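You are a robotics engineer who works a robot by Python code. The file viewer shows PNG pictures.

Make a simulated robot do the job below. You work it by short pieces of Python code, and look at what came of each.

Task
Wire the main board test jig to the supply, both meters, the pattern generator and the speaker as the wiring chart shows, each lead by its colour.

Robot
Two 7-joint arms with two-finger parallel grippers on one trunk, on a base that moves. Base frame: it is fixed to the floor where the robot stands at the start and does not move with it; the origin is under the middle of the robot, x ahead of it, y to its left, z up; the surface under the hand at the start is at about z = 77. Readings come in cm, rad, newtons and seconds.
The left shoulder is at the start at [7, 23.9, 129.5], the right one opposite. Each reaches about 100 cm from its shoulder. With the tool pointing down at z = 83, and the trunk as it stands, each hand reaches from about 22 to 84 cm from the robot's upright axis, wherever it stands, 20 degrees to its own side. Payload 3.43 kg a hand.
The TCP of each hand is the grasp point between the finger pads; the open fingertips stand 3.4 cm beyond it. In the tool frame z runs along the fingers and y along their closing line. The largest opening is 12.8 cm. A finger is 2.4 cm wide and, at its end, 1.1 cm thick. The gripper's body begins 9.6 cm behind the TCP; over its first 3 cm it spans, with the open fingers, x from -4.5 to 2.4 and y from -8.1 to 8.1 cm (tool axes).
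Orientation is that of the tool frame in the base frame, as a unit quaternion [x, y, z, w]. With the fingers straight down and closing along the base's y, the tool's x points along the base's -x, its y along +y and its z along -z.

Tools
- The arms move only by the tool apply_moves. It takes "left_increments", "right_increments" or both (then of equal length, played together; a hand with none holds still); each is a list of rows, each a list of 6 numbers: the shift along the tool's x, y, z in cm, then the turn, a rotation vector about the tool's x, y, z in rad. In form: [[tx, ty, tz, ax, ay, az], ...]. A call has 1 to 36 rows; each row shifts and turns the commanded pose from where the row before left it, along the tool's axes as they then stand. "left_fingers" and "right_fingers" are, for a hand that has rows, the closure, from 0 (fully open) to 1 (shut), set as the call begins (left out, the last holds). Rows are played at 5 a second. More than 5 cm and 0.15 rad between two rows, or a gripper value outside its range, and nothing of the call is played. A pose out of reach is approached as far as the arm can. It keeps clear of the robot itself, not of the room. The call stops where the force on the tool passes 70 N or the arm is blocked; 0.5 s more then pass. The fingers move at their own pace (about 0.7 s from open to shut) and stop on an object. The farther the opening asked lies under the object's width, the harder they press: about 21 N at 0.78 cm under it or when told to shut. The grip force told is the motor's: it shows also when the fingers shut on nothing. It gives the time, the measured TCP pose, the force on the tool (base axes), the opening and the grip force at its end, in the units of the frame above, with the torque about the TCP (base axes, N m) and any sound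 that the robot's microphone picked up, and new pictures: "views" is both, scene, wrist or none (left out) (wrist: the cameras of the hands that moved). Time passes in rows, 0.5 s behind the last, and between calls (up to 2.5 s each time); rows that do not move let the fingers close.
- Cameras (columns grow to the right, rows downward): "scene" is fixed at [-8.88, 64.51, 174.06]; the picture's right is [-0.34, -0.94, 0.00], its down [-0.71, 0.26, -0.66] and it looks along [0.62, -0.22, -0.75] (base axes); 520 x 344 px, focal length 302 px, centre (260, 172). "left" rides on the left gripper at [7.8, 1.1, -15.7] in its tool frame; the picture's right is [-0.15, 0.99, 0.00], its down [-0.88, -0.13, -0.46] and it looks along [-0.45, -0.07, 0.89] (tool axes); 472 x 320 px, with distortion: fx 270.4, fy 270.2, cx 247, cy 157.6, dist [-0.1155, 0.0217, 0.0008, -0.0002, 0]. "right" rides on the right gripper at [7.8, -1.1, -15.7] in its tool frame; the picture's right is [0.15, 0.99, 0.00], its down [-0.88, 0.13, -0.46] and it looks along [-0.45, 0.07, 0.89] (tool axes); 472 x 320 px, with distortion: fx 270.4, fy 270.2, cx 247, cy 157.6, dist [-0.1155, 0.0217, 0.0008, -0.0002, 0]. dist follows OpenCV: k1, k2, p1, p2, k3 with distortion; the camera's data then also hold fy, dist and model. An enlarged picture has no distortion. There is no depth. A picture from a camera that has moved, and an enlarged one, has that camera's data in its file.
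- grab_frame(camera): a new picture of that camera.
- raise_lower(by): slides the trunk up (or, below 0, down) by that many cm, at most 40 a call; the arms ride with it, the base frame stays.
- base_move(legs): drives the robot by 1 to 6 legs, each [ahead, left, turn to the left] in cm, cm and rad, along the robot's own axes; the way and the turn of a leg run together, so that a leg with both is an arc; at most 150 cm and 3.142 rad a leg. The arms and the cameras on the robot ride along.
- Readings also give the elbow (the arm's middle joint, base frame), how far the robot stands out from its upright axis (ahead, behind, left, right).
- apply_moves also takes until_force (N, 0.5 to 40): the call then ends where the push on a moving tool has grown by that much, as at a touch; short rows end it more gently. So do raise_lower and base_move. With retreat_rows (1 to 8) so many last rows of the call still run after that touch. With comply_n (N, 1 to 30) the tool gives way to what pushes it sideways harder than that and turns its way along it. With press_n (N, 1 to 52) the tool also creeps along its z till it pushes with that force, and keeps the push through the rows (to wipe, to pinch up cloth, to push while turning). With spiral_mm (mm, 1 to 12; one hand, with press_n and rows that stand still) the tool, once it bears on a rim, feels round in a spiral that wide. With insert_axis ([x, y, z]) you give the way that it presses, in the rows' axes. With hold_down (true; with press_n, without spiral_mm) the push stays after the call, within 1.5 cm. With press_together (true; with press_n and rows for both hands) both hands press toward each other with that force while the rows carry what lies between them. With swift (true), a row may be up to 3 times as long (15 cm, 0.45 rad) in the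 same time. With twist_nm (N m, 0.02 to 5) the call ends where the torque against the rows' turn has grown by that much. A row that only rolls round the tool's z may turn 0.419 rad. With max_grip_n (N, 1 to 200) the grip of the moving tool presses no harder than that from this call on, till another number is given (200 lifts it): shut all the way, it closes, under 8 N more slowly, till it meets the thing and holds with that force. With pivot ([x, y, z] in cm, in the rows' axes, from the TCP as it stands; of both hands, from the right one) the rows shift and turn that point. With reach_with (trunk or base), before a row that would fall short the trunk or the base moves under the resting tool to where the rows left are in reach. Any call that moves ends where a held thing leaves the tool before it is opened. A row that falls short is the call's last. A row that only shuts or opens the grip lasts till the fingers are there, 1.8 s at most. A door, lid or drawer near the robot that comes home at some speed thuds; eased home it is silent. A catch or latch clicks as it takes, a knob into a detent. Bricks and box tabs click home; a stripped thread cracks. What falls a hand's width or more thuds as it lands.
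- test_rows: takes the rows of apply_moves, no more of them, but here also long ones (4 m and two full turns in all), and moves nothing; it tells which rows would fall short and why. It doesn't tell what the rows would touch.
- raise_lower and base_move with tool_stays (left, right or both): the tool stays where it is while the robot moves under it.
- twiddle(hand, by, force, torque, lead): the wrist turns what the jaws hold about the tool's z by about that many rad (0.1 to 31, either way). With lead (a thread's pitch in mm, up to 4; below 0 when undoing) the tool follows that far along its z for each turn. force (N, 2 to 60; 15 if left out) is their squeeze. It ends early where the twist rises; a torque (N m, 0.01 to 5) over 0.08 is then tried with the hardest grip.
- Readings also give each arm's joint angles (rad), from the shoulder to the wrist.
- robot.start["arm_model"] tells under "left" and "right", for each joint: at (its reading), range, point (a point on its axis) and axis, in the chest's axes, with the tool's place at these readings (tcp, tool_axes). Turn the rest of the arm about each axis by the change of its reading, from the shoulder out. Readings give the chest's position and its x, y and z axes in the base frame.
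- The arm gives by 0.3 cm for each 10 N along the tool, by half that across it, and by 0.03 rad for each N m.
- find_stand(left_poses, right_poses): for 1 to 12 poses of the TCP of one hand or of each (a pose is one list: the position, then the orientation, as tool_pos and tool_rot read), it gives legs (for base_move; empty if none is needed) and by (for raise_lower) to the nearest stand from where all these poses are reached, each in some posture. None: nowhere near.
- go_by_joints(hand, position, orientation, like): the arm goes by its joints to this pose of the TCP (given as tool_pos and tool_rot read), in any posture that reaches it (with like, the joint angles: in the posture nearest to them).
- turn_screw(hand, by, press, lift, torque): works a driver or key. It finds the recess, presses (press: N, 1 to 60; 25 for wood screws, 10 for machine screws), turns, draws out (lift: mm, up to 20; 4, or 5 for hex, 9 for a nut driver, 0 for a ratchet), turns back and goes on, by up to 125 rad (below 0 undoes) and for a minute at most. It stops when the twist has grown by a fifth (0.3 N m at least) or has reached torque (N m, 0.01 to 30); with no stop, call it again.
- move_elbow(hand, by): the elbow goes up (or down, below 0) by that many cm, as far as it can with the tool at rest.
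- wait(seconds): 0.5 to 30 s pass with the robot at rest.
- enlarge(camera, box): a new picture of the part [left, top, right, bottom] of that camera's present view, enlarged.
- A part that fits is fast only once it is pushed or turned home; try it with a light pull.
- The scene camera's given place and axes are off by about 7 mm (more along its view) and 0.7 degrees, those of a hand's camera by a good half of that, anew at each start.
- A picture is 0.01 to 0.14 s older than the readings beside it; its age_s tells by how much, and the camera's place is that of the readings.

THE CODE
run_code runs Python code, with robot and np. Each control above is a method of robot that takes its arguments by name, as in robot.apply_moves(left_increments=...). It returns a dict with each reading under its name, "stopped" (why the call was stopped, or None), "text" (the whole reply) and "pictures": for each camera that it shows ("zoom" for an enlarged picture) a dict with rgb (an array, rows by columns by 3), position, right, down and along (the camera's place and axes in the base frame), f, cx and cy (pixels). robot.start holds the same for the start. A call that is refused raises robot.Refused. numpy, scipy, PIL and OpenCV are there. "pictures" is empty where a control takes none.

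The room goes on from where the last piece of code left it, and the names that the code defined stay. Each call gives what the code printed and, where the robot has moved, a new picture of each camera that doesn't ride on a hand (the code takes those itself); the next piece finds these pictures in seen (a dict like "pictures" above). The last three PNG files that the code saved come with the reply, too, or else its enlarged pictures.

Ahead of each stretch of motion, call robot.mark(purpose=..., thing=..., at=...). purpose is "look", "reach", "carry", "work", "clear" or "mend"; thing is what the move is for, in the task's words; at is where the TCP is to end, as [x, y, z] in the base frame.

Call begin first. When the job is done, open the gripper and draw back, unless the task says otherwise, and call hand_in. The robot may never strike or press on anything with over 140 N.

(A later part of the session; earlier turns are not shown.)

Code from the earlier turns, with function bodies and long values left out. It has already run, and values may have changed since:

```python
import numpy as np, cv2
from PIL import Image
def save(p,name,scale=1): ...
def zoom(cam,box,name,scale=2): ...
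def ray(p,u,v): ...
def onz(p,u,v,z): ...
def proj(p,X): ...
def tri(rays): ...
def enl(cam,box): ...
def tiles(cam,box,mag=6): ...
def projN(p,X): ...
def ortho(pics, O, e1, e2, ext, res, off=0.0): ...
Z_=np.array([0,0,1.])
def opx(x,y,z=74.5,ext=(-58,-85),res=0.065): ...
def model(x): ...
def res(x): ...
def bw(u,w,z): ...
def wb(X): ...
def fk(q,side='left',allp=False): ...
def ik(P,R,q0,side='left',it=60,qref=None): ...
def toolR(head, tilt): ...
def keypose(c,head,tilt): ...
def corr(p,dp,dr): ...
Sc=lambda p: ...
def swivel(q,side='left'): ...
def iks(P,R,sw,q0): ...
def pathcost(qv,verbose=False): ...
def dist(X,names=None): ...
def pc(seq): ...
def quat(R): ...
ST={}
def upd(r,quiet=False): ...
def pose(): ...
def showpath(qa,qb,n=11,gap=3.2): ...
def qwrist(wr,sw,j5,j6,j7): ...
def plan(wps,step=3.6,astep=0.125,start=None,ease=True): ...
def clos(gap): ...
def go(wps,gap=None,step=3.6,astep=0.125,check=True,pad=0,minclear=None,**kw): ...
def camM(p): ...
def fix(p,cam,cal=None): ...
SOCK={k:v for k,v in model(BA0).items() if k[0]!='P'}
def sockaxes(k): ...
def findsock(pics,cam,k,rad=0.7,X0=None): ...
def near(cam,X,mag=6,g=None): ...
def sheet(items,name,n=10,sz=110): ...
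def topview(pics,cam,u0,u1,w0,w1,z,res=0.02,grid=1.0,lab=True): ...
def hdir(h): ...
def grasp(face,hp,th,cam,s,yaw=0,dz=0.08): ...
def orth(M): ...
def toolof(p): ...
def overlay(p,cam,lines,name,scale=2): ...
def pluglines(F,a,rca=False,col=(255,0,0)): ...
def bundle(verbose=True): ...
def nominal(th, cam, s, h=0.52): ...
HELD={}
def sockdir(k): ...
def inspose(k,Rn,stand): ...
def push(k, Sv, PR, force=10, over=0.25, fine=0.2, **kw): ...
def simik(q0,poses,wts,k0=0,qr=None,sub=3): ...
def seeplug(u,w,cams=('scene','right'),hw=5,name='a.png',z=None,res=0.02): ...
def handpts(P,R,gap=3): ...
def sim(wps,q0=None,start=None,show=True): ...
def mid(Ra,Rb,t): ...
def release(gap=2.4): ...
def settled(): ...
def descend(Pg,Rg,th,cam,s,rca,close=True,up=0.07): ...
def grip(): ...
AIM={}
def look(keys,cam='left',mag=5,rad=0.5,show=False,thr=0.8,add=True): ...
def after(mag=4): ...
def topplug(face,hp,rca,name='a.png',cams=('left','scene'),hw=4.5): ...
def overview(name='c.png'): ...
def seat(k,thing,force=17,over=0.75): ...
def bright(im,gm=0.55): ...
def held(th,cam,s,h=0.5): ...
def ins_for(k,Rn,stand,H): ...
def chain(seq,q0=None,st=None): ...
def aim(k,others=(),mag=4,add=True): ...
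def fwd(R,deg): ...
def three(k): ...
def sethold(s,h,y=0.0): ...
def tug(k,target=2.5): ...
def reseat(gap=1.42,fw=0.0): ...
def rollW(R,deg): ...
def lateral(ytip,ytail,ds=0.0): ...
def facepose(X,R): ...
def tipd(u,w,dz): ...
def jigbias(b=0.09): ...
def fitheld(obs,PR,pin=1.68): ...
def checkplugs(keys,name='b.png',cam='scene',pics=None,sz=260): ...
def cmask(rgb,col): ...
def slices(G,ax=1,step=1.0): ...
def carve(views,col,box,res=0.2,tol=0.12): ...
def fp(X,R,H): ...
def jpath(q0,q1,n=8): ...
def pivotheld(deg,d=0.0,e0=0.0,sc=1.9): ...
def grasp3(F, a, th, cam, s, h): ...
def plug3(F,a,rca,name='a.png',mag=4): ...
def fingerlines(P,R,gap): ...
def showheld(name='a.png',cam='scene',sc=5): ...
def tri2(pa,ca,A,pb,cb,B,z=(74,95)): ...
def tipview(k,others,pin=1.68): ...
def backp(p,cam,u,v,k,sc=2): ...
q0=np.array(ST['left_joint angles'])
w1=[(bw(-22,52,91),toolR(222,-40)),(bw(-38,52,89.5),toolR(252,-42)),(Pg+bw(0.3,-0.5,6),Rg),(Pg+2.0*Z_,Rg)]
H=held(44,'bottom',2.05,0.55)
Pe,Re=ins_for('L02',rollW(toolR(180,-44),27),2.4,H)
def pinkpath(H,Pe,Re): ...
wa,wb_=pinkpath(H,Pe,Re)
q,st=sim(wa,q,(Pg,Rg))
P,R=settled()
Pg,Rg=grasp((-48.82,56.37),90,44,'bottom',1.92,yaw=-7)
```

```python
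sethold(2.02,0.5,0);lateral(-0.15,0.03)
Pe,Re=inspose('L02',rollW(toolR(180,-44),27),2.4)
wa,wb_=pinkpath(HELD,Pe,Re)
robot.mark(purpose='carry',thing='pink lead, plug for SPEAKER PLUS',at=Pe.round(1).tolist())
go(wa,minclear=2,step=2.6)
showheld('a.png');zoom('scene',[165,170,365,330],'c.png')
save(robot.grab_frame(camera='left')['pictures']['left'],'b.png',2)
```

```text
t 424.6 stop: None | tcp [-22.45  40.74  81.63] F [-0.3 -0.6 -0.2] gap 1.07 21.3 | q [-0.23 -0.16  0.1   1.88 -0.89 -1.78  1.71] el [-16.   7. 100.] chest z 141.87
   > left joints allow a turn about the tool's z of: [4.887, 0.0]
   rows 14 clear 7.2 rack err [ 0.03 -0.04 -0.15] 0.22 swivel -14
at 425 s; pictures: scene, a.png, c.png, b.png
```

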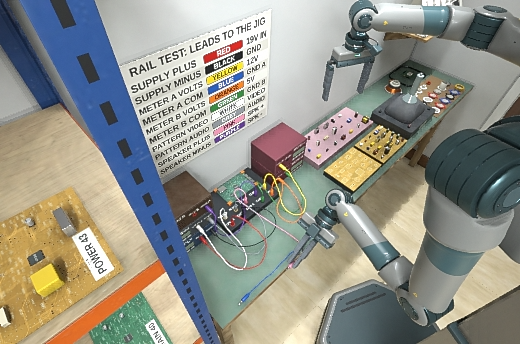

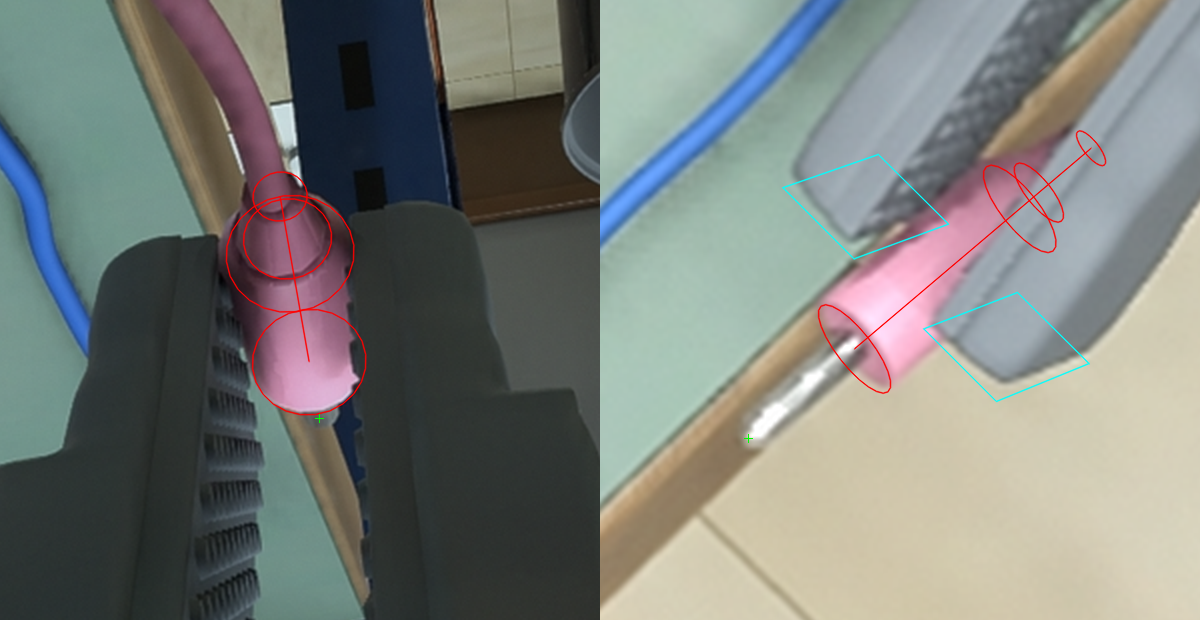

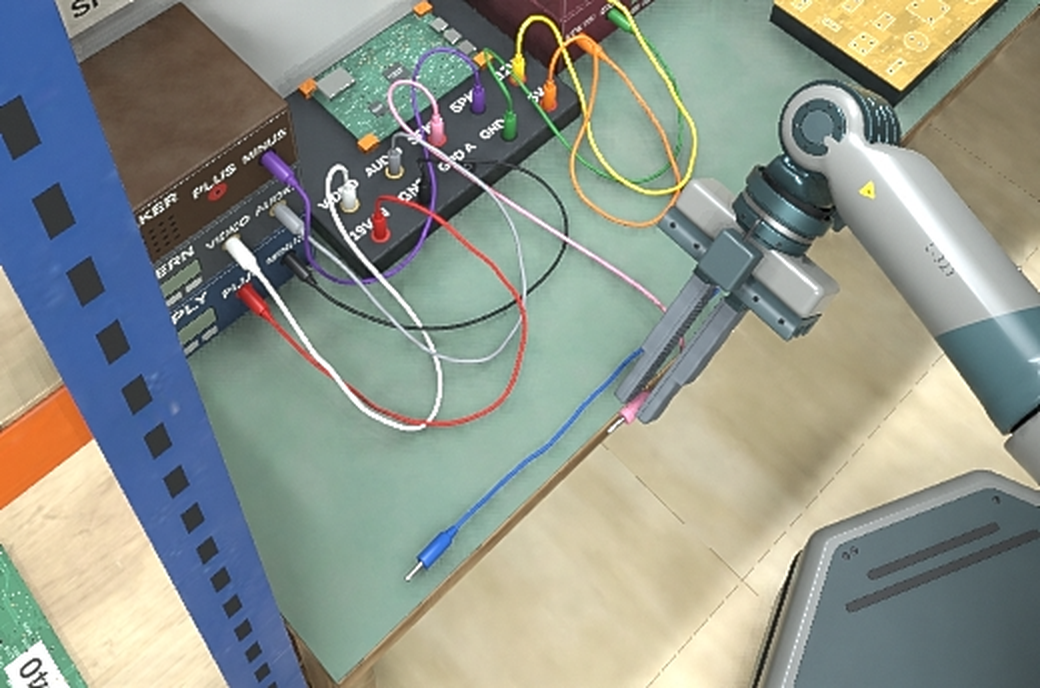

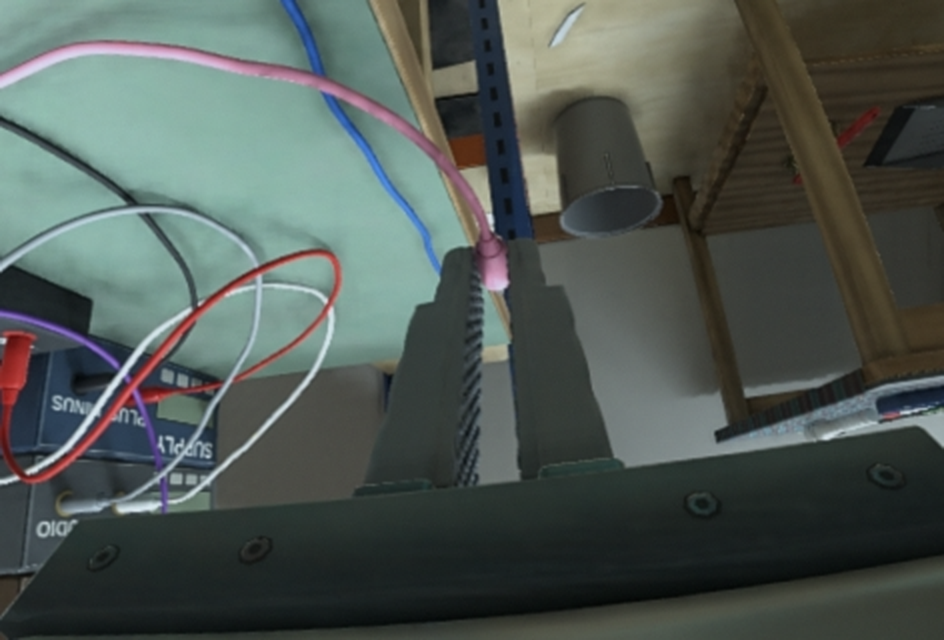

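```python
lateral(0.03,-0.03)
Pe,Re=inspose('L02',rollW(toolR(180,-44),27),2.4)
wa,wb_=pinkpath(HELD,Pe,Re);sim(wb_)
go(wb_,minclear=1.5,step=3.0,pad=1)
aim('L02',[]);overview()
save(robot.grab_frame(camera='left')['pictures']['left'],'b.png',2)
```

```text
sim rows 16 q [-0.41  0.82  0.06  2.02 -0.08 -1.23  0.71] sw [-14, -6, 11, 38, 67, 71] 71 limit margin 0.2 j 6 |j6|min 1.23 forearm-rack 14.2 other 25.9 hand 2.7 lstack
t 428.4 stop: None | tcp [-39.16  64.65  95.35] F [-0.8  0.1  0.1] gap 1.07 21.4 | q [-0.41  0.77  0.11  2.04 -0.08 -1.24  0.64] el [-50.  20. 113.] chest z 141.92
   > left joints allow a turn about the tool's z of: [4.538, -2.967]
   rows 17 clear 2.7 lstack err [0.02 0.09 0.06] 0.33 swivel 68
L02 0.6 [-0.06  0.    0.  ] | 
offset [0. 0. 0.] lat [ 0.12  0.   -0.09] dist 2.36 axis [-0.003  1.    -0.005]
at 428 s; pictures: scene, a.png, c.png, b.png
```

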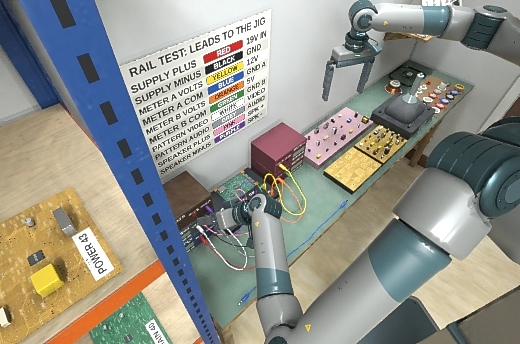

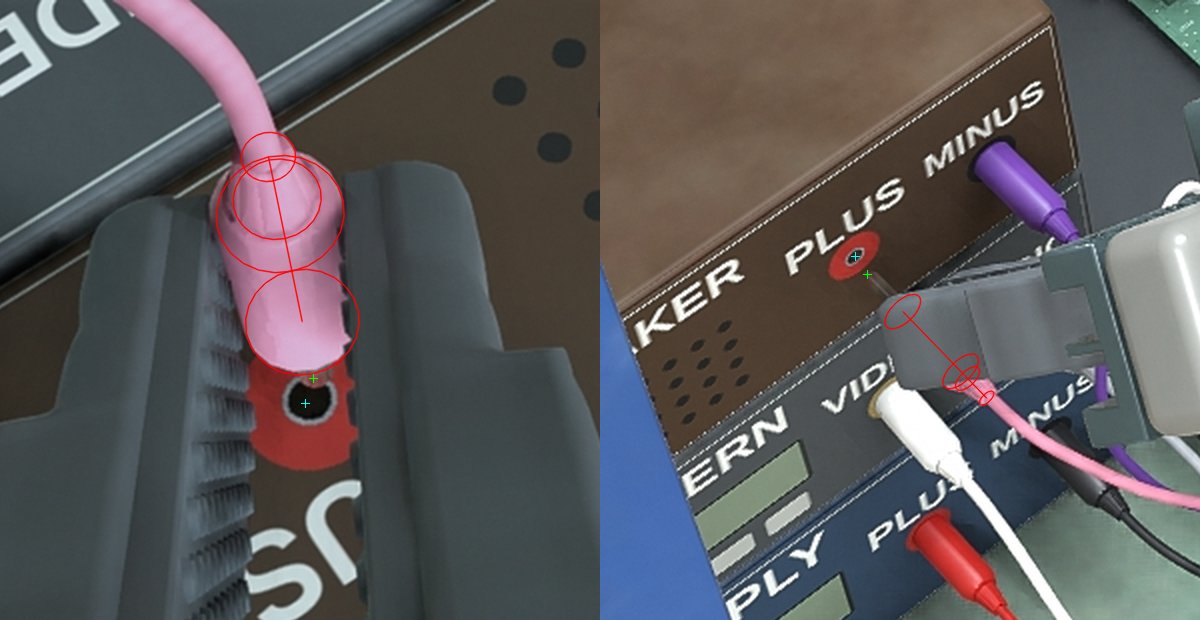

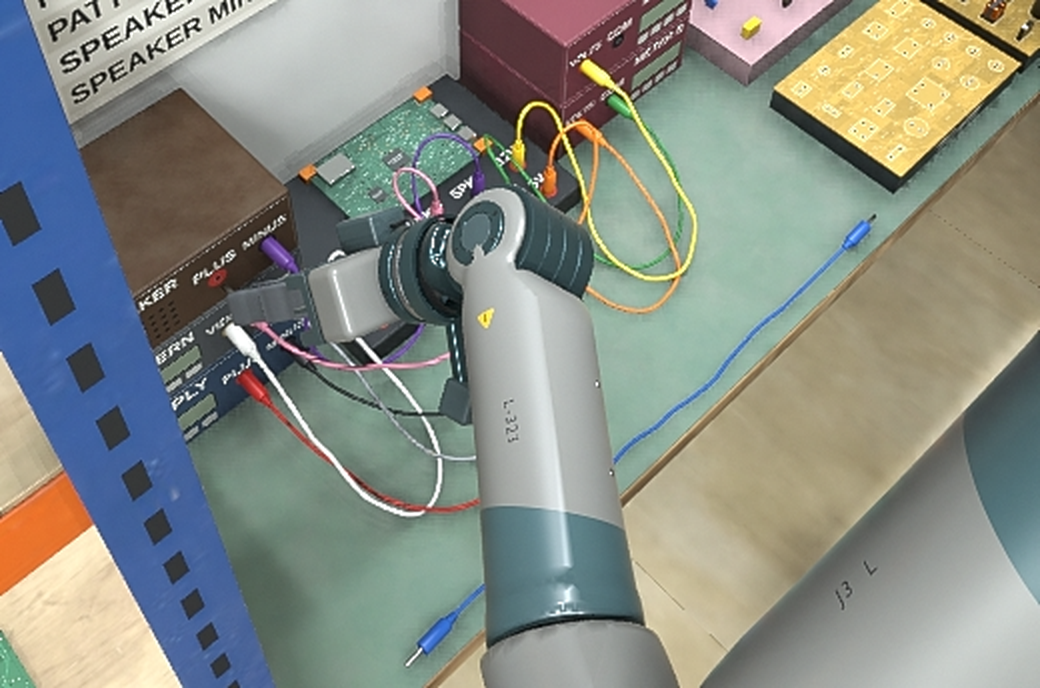

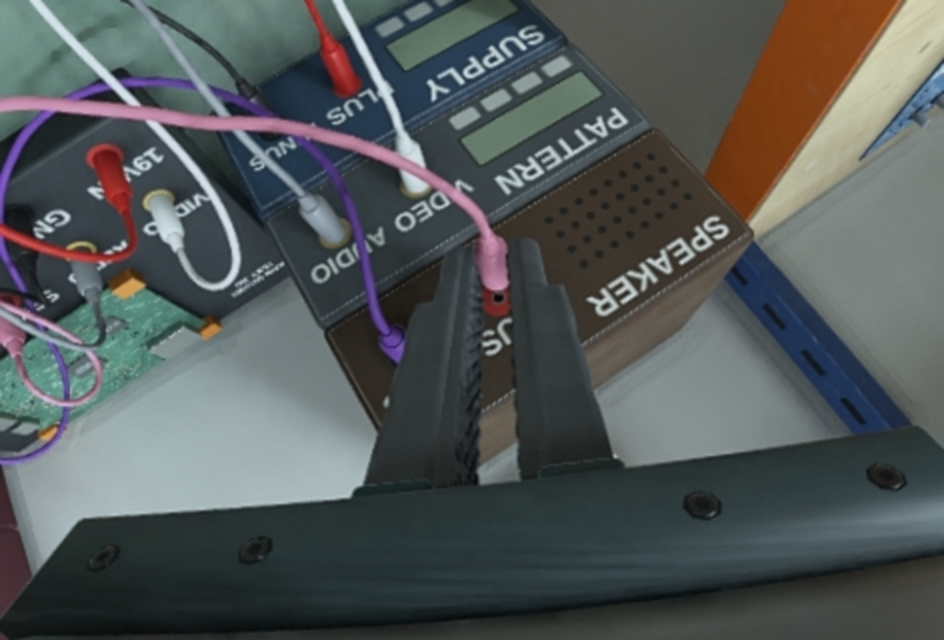

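```python
S=backp(AIM['p'],'left',172+309-2,400+3,'L02');print(wb(S-SOCK['L02']).round(2))
def seat2(k,S,thing,pin=1.68):
    P,R=AIM['PR'];n=sockdir(k);F=P+R@HELD['F'];e=S-F;d=e@n;lat=e-d*n;free=d-pin;print('lat',wb(lat).round(2),'free',round(free,2))
    robot.mark(purpose='work',thing=thing,at=(P+e).round(1).tolist())
    m=int(np.ceil((free*0.4+0.65)/0.22))
    rows=[[*(R.T@(lat*0.6+0.3*free*n)),0,0,0],[*(R.T@(lat*0.4+0.3*free*n)),0,0,0]]+[[*(R.T@((free*0.4+0.65)/m*n)),0,0,0]]*m
    r=upd(robot.apply_moves(left_increments=rows,until_force=6))
    P1,R1=pose();left=(S-(P1+R1@HELD['F']))@n;print('to go',round(left,2))
    if left>pin-0.38: print('NOT IN');tipview(k,[]);return False
    f=np.array(r['left_force']);fl=f-(f@n)*n;ease=fl*0.04 if np.linalg.norm(fl)>2 else 0*fl;m=int(np.ceil((left+0.6)/0.25))
    r=upd(robot.apply_moves(left_increments=[[*(R.T@((left+0.6)/m*n+(ease if i==0 else 0))),0,0,0] for i in range(m)],until_force=20))
    ok='snap' in r['text']
    if ok: tug(k,target=5.5)
    after();print('SEATED' if ok else 'NO SNAP');return ok
seat2('L02',S,'pink lead into SPEAKER PLUS')
```

```text
[-0.02 -0.    0.02]
lat [ 0.1   0.   -0.07] free 0.68
t 430.2 stop: None | tcp [-39.12  65.79  95.27] F [ 1.3 -1.5 -0.7] gap 1.07 20.9 | q [-0.38  0.78  0.1   2.02 -0.07 -1.24  0.63] el [-50.  21. 113.] chest z 141.92
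   > left joints allow a turn about the tool's z of: [4.538, -3.142]
to go 1.19
t 432.2 stop: None | tcp [-39.17  67.1   95.33] F [  0.5 -13.5  -0.2] gap 1.07 20.6 | q [-0.33  0.78  0.09  1.98 -0.05 -1.24  0.62] el [-49.  22. 113.] chest z 141.83
   > left joints allow a turn about the tool's z of: [4.538, -3.142]
   > heard: snap
tug: pull 2.4 moved -0.04 []
SEATED
at 433 s; pictures: scene, a.png
```

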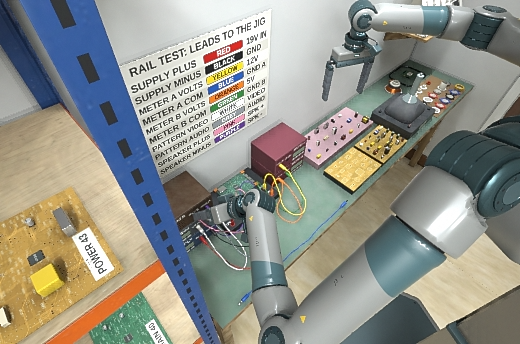

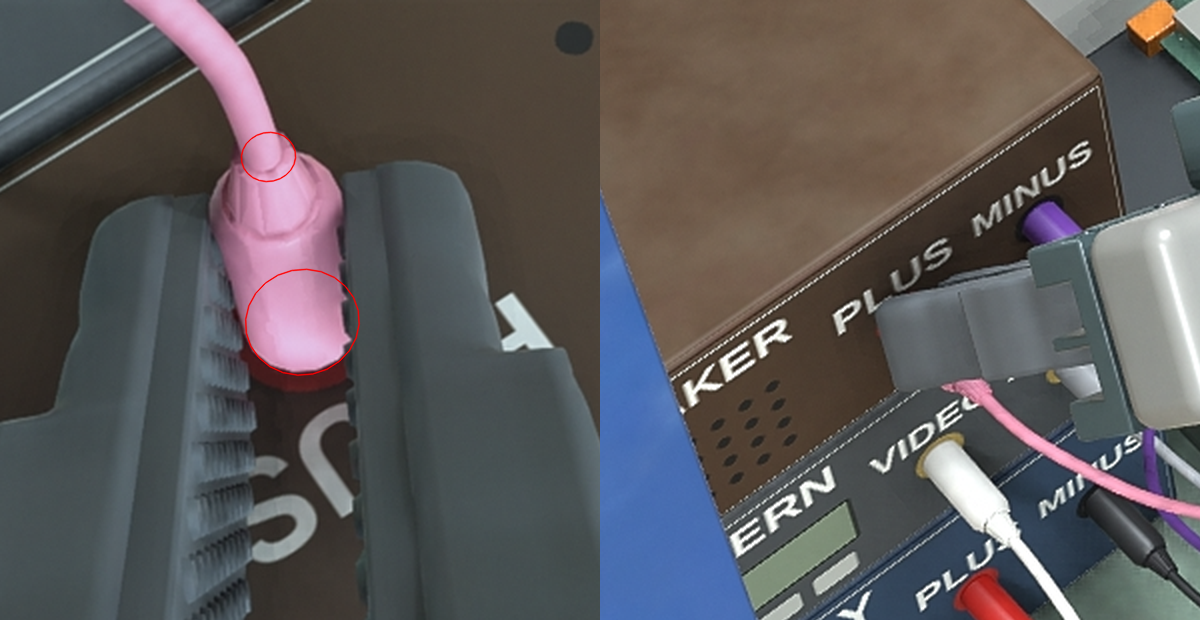

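```python
topplug((13.02,44.71),270,False,'a.png',cams=('scene',))
ps=near('scene',bw(16,56,76),4);pr=near('right',bw(19,62,76),1.6)
i1=topview([ps],'scene',4,30,42,72,77,0.05,grid=2);i2=topview([pr],'right',4,30,42,72,77,0.05,grid=2);Image.fromarray(np.hstack([i1,i2])).save('b.png')
P,R=pose()
w0=[(P-2*R[:,2],R),(P-5*R[:,2]+bw(2,-3,0),R)]
Pg,Rg=grasp((13.1,44.75),270,45,'bottom',2.0)
w1=[(bw(-25,52,96),rollW(toolR(170,-42),12)),(bw(-8,46,88),toolR(125,-42)),(Pg+bw(-1.5,0,6),toolR(94,-45)),(Pg+2*Z_,Rg)]
q,st=sim(w0+w1+[(Pg,Rg)])
H=held(45,'bottom',2.05,0.52)
Pe,Re=ins_for('M11',toolR(180,-45),2.4,H)
w2=[fp((14.5,46.5,77),toolR(94,-45),H),fp((18,54,82.5),toolR(108,-45),H),fp((16,61,85.5),toolR(132,-45),H),fp((7.5,65,86.6),toolR(170,-45),H),(Pe,Re)]
sim(w2,q,(Pg,Rg))
```

```text
sim rows 21 q [ 0.28  0.67 -1.12  1.66  0.92 -0.47 -0.46] sw [66, 65, 70, 77, 67, 71] 71 limit margin 0.11 j 4 |j6|min 0.47 forearm-rack 14.2 other 19.5 hand 1.6 lstack
sim rows 15 q [ 0.09  0.08 -0.33  1.79 -0.44 -1.28  0.77] sw [67, 50, 36, 22, 11] 8 limit margin 0.48 j 2 |j6|min 0.52 forearm-rack 19.6 other 21.2 hand 2.8 meters
at 433 s; pictures: a.png, b.png
```

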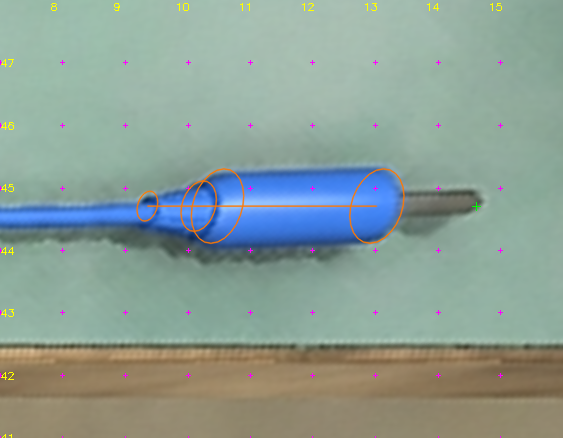

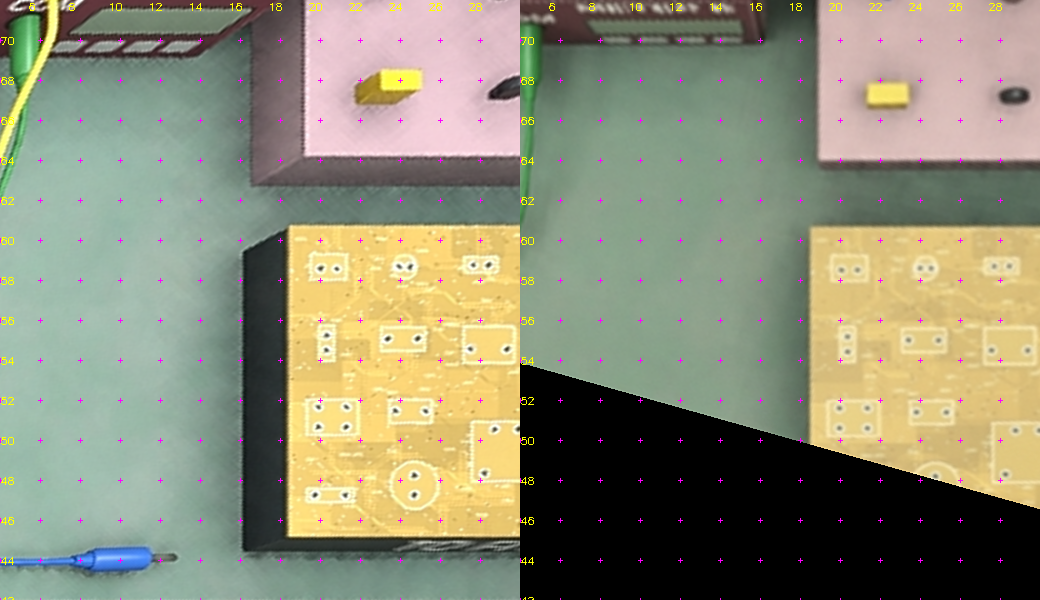

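```python
robot.mark(purpose='clear',thing='pink lead',at=w0[-1][0].round(1).tolist())
release(2.3);go(w0)
Pg,Rg=grasp((13.15,44.8),271,45,'bottom',2.0)
w1=[(bw(-25,52.5,96),rollW(toolR(170,-42),12)),(bw(-8,46,88),toolR(125,-42)),(Pg+bw(-1.5,0,6),toolR(94,-45)),(Pg+2*Z_,Rg)]
sim(w1)
robot.mark(purpose='reach',thing='blue lead, plug for METER A COM',at=Pg.round(1).tolist())
go(w1,minclear=2,pad=1)
plug3(bw(13.05,44.75,74.59),hdir(271),False,'b.png');topplug((13.05,44.75),271,False,'a.png',cams=('left',));overview()
```

```text
t 435.9 stop: None | tcp [-35.47  60.72  98.53] F [ 0.4  0.6 -0.2] gap 2.25 0.0 | q [-0.44  0.74  0.1   2.23 -0.13 -1.4   0.64] el [-50.  19. 112.] chest z 141.79
   > left joints allow a turn about the tool's z of: [4.538, -2.618]
   rows 4 clear 1.4 lstack err [0.02 0.12 0.07] 0.0 swivel 65
sim rows 18 q [ 0.26  0.68 -1.07  1.72  0.86 -0.52 -0.39] sw [64, 64, 71, 77, 72, 67] 69 limit margin 0.12 j 4 |j6|min 0.52 forearm-rack 14.4 other 21.5 hand 8.0 lstack
t 440.1 stop: None | tcp [ 9.82 44.87 79.19] F [ 0.1 -0.8  0.5] gap 2.25 0.0 | q [ 0.26  0.68 -1.07  1.73  0.83 -0.52 -0.36] el [-37.  36. 108.] chest z 141.82
   > left joints allow a turn about the tool's z of: [5.061, -4.363]
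   rows 19 clear 8.0 lstack err [ 0.22  0.13 -0.14] 0.42 swivel 69
at 440 s; pictures: scene, b.png, a.png, c.png
```

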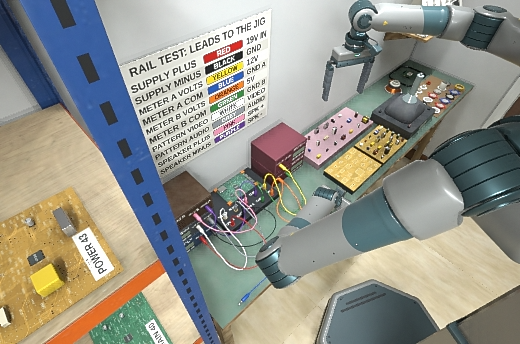

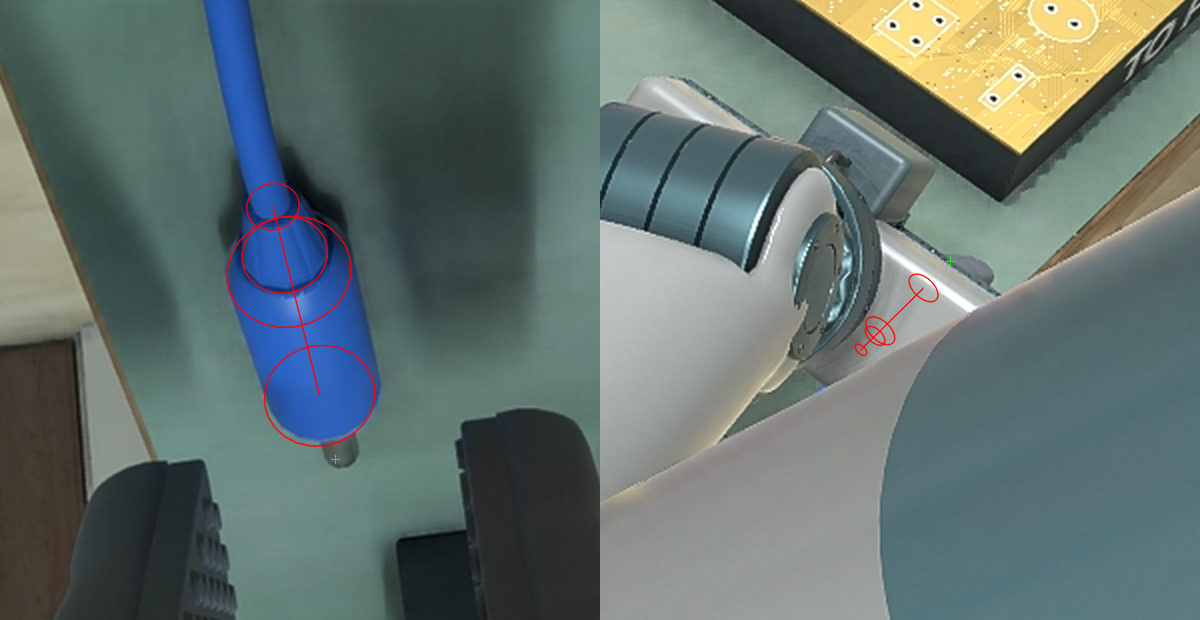

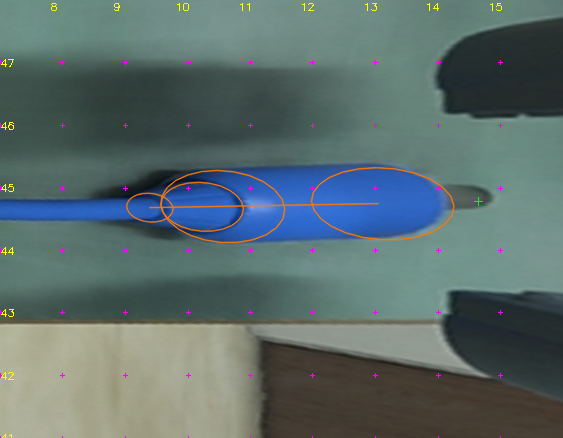

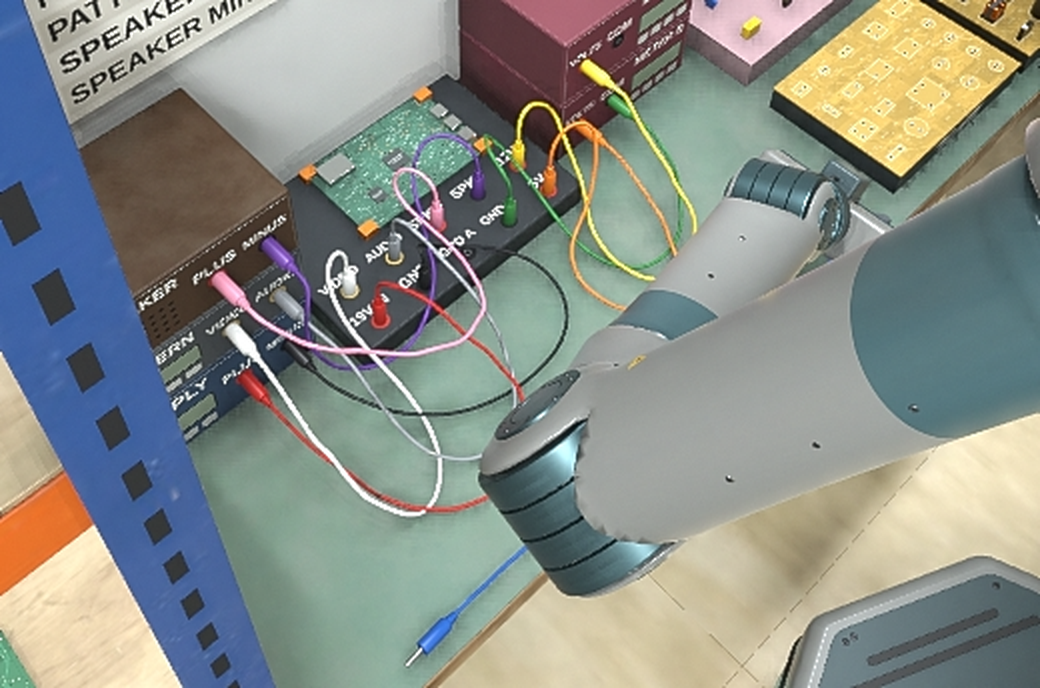

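```python
Pg,Rg=grasp((13.0,44.8),271,45,'bottom',2.0)
print(descend(Pg,Rg,45,'bottom',2.05,False,up=0.01))
```

```text
t 443.3 stop: None | tcp [ 9.14 44.4  77.29] F [1.1 1.2 0. ] gap 2.25 0.1 | q [ 0.26  0.68 -1.1   1.68  0.87 -0.45 -0.42] el [-37.  36. 108.] chest z 141.82
   > left joints allow a turn about the tool's z of: [5.236, -4.363]
   > a touch in row 12; it went on from row 13
corner [10.77 44.6  74.08] err [-0.24 -0.18 -0.01]
gap 1.06 21.2 [-0.6 -1.7  1.5]
True
at 444 s; pictures: scene, a.png
```

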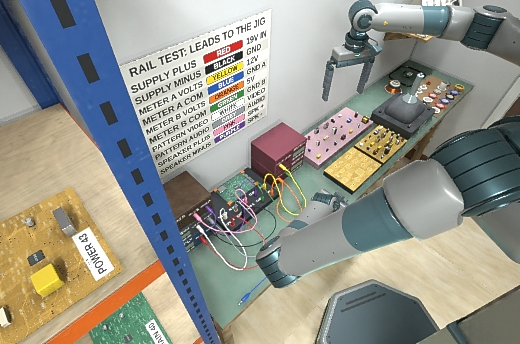

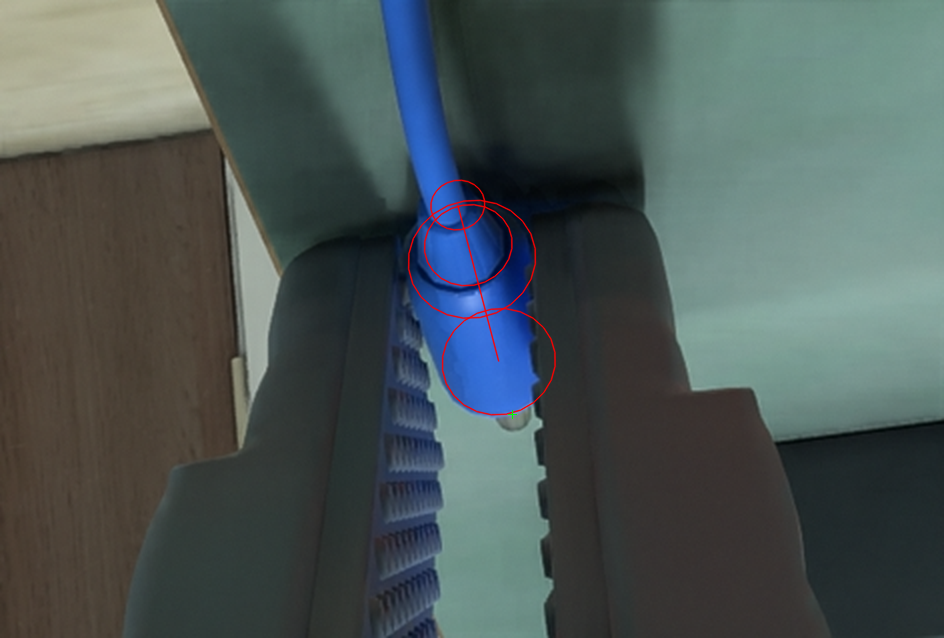

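```python
sethold(2.25,0.48,0);lateral(-0.02,-0.09)
Pe,Re=inspose('M11',toolR(180,-45),2.4)
w2=[facepose((14.5,46.3,79),toolR(94,-45)),facepose((17.8,53,85),toolR(106,-45)),facepose((16.5,61,87),toolR(128,-45)),facepose((7.5,65,86.8),toolR(170,-45)),(Pe,Re)]
sim(w2)
robot.mark(purpose='carry',thing='blue lead, plug for METER A COM',at=Pe.round(1).tolist())
go(w2,minclear=1.5,step=2.6,pad=1)
aim('M11',[]);overview()
save(near('right',SOCK['M11']+bw(-2,-4,0),3),'b.png',2)
```

```text
sim rows 16 q [ 0.1   0.12 -0.37  1.8  -0.41 -1.29  0.81] sw [69, 55, 44, 30, 18, 12] 12 limit margin 0.52 j 2 |j6|min 0.51 forearm-rack 18.9 other 21.3 hand 3.0 meters
t 448.5 stop: None | tcp [ 4.7  64.4  89.17] F [ 0.6  0.6 -0.3] gap 1.05 20.5 | q [ 0.09  0.12 -0.36  1.81 -0.41 -1.29  0.81] el [-20.  24. 100.] chest z 141.93
   > left joints allow a turn about the tool's z of: [5.585, -0.873]
   rows 18 clear 3.0 meters err [0.19 0.18 0.03] 0.19 swivel 11
M11 0.45 [ 0.39 -0.   -0.71] | 
offset [0. 0. 0.] lat [-0.16 -0.   -0.08] dist 2.25 axis [-0.002  1.    -0.002]
at 449 s; pictures: scene, a.png, c.png, b.png
```

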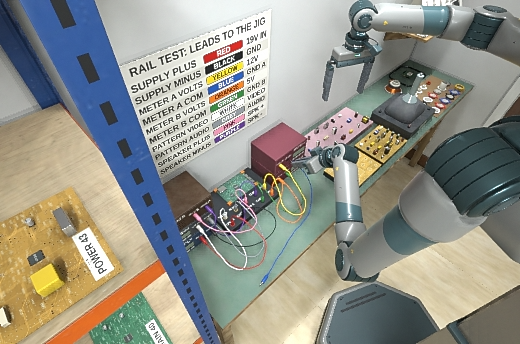

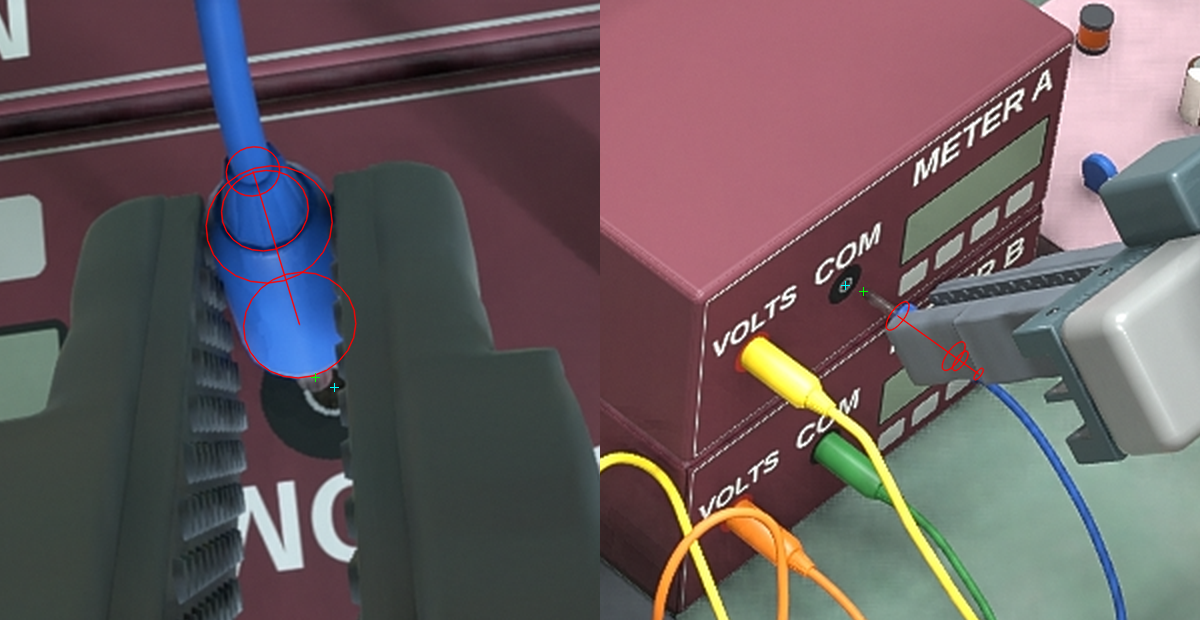

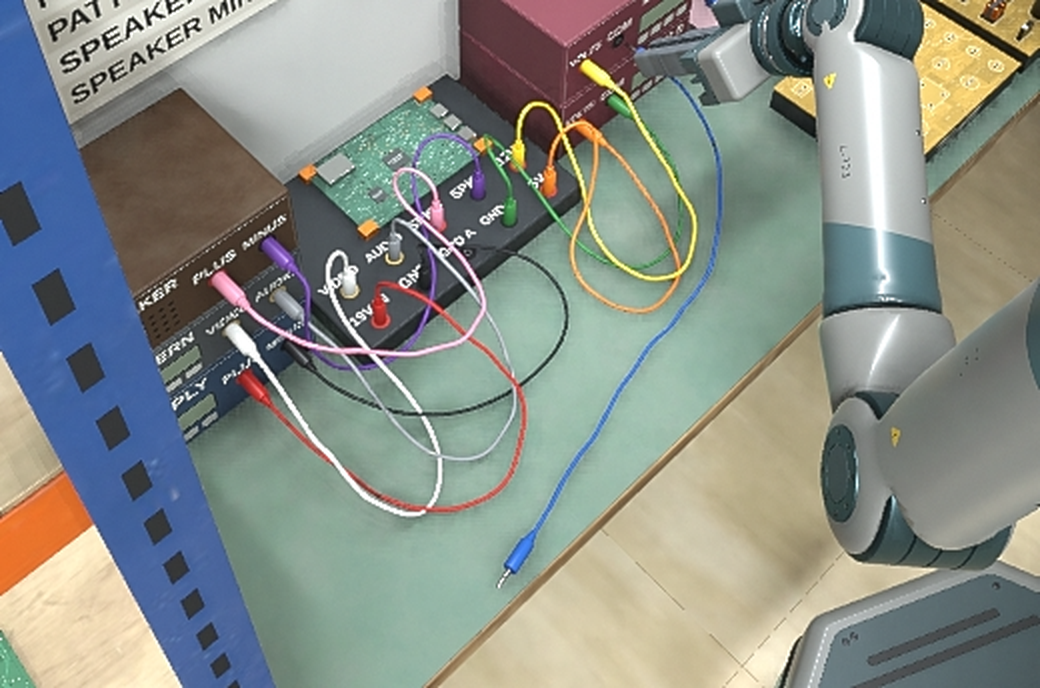

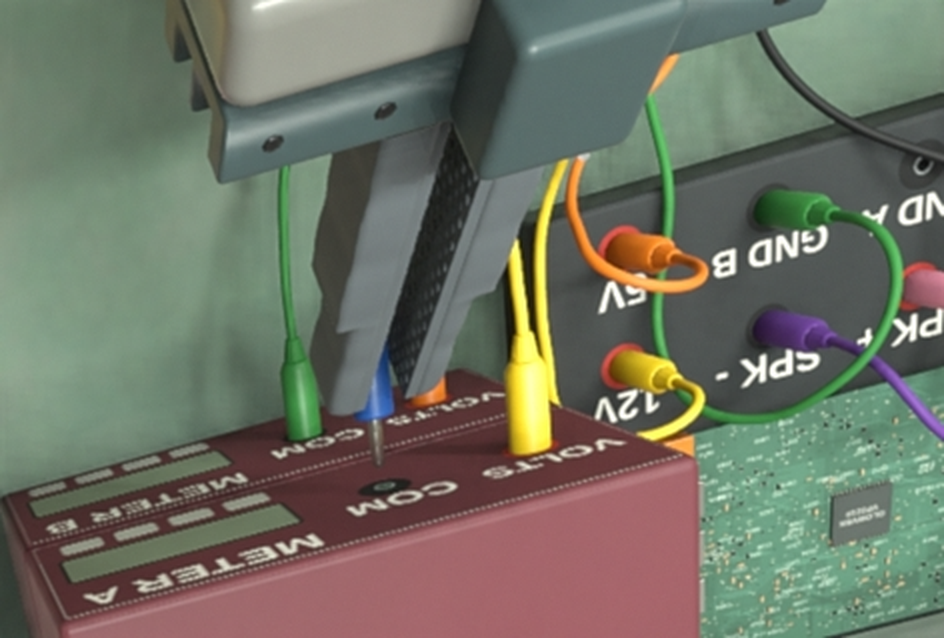

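```python
S=backp(AIM['p'],'left',172+333-2,388,'M11');print(wb(S-SOCK['M11']).round(2))
seat2('M11',S,'blue lead into METER A COM')
```

```text
[0.04 0.   0.  ]
lat [-0.13  0.   -0.08] free 0.57
t 450.2 stop: None | tcp [ 4.55 65.5  88.98] F [ 0.3 -1.7  1.7] gap 1.05 20.9 | q [ 0.11  0.12 -0.35  1.78 -0.4  -1.28  0.8 ] el [-19.  25. 100.] chest z 141.94
   > left joints allow a turn about the tool's z of: [5.585, -0.873]
to go 1.12
t 452.0 stop: None | tcp [ 4.62 66.73 89.08] F [ -0.2 -11.1   2. ] gap 1.05 21.0 | q [ 0.14  0.12 -0.34  1.75 -0.38 -1.28  0.79] el [-19.  26. 100.] chest z 141.91
   > left joints allow a turn about the tool's z of: [5.585, -0.873]
   > heard: snap
tug: pull 8.2 moved 0.06 []
SEATED
at 453 s; pictures: scene, a.png
```

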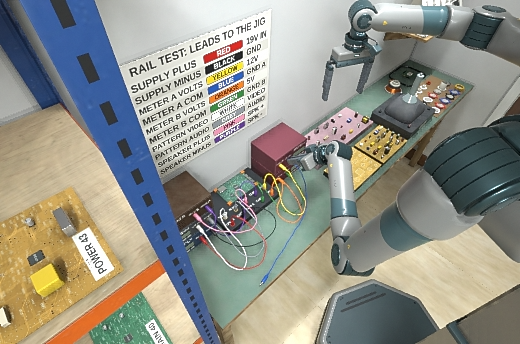

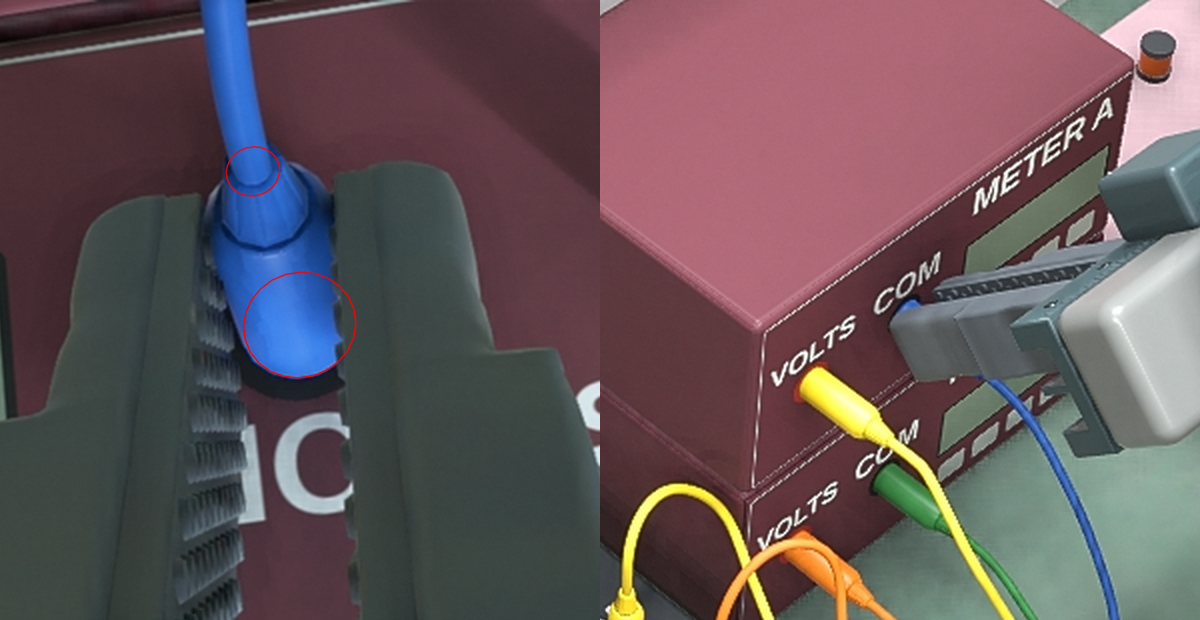

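```python
P,R=pose()
w0=[(P-2*R[:,2],R),(P-5*R[:,2]+bw(-1,-3,0),R)]
robot.mark(purpose='clear',thing='blue lead',at=w0[-1][0].round(1).tolist())
release(2.4);go(w0)
topplug((-35.2,44.5),105,False,'a.png',cams=('scene',),hw=6)
gl=robot.grab_frame(camera='left')['pictures']['left']
ps=near('scene',bw(-19,65,80),6);save(ps,'b.png',2)
pr=near('right',bw(-19,66,80),4);save(pr,'c.png',2)
G=carve([(pr,'right'),(ps,'scene')],'pink',[(-26,-12),(56,76),(76,92)],res=0.15,tol=0.05);print('pink');slices(G,ax=1,step=2)
```

```text
t 455.8 stop: None | tcp [ 3.59 59.69 92.52] F [0.7 0.6 0.8] gap 2.48 0.1 | q [ 0.02  0.11 -0.38  2.   -0.44 -1.41  0.76] el [-21.  21.  99.] chest z 141.86
   > left joints allow a turn about the tool's z of: [5.585, -0.698]
   rows 4 clear 1.4 meters err [ 0.07 -0.53  0.  ] 0.54 swivel 9
pink
62.0 [[-21.3, 62.1, 80.4]]
64.0 [[-20.5, 64.0, 80.0]]
66.0 [[-19.9, 65.9, 79.3]]
68.0 [[-19.6, 68.1, 79.1]]
70.0 [[-18.8, 70.0, 80.0]]
72.0 [[-17.9, 71.9, 82.2], [-19.7, 72.0, 79.3], [-18.0, 72.0, 78.3]]
74.0 [[-18.3, 74.1, 83.0], [-20.0, 74.1, 80.3]]
at 456 s; pictures: scene, a.png, b.png, c.png
```

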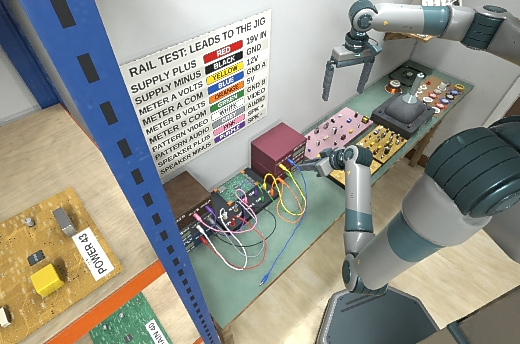

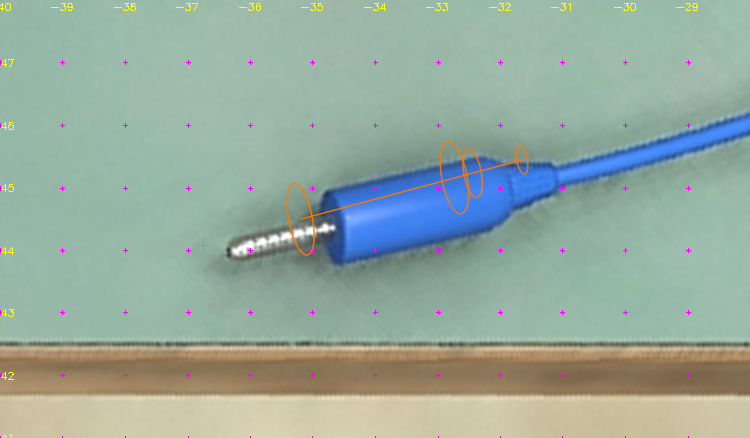

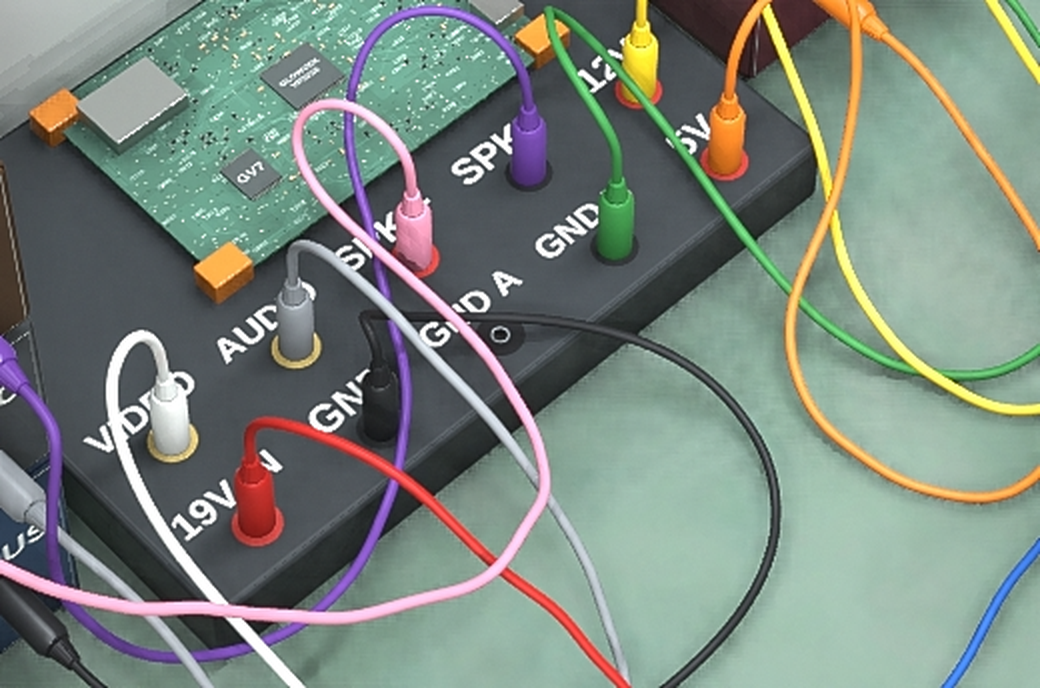

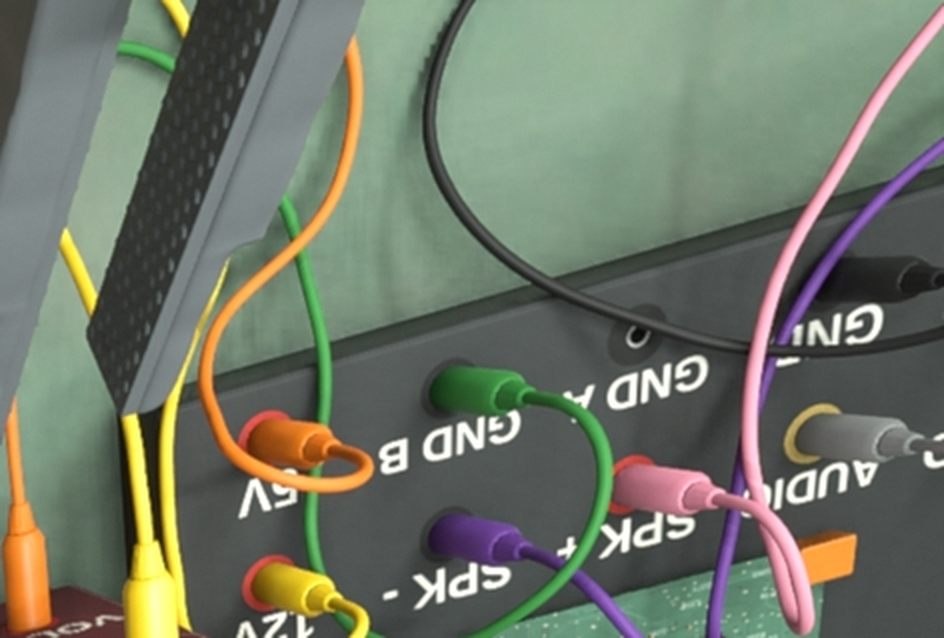

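```python
Pg,Rg=grasp((-34.65,44.37),103,51,'top',1.85)
w1=[(bw(-6,52,91),fwd(toolR(160,-22),8)),(bw(-19,46,86),fwd(toolR(128,15),10)),(Pg+bw(2,0.3,5),toolR(106,46)),(Pg+1.8*Z_,Rg)]
q,st=sim(w1+[(Pg,Rg)])
H=held(51,'top',1.85,0.55)
Pe,Re=ins_for('J20',toolR(185,-39),3.0,H)
w2=[fp((-33.5,44.8,77.5),mid(Rg,toolR(108,-39),0.2),H),fp((-27,46,80),fwd(toolR(122,-5),12),H),fp((-18,51,81.5),toolR(155,-35),H),fp((-16.8,59,81.3),toolR(180,-39),H),fp((-18.5,65.9,80),Re,H)]
sim(w2,q,(Pg,Rg));print(robot.test_rows(left_increments=plan(w1)[0])['text'][:300])
```

```text
sim rows 19 q [ 0.14  0.66 -0.82  1.52  0.35 -2.03 -0.3 ] sw [11, 29, 42, 51, 57, 63, 69] 69 limit margin -0.12 j 6 |j6|min 1.43 forearm-rack 16.3 other 17.5 hand 8.8 meters
sim rows 22 q [-0.16  0.27  0.06  1.86 -0.09 -1.12  0.59] sw [70, 79, 91, 80, 49, 25] 25 limit margin -0.0 j 6 |j6|min 0.97 forearm-rack 11.7 other 19.8 hand 3.1 jig
every row is in reach
at 456 s; pictures: scene
```

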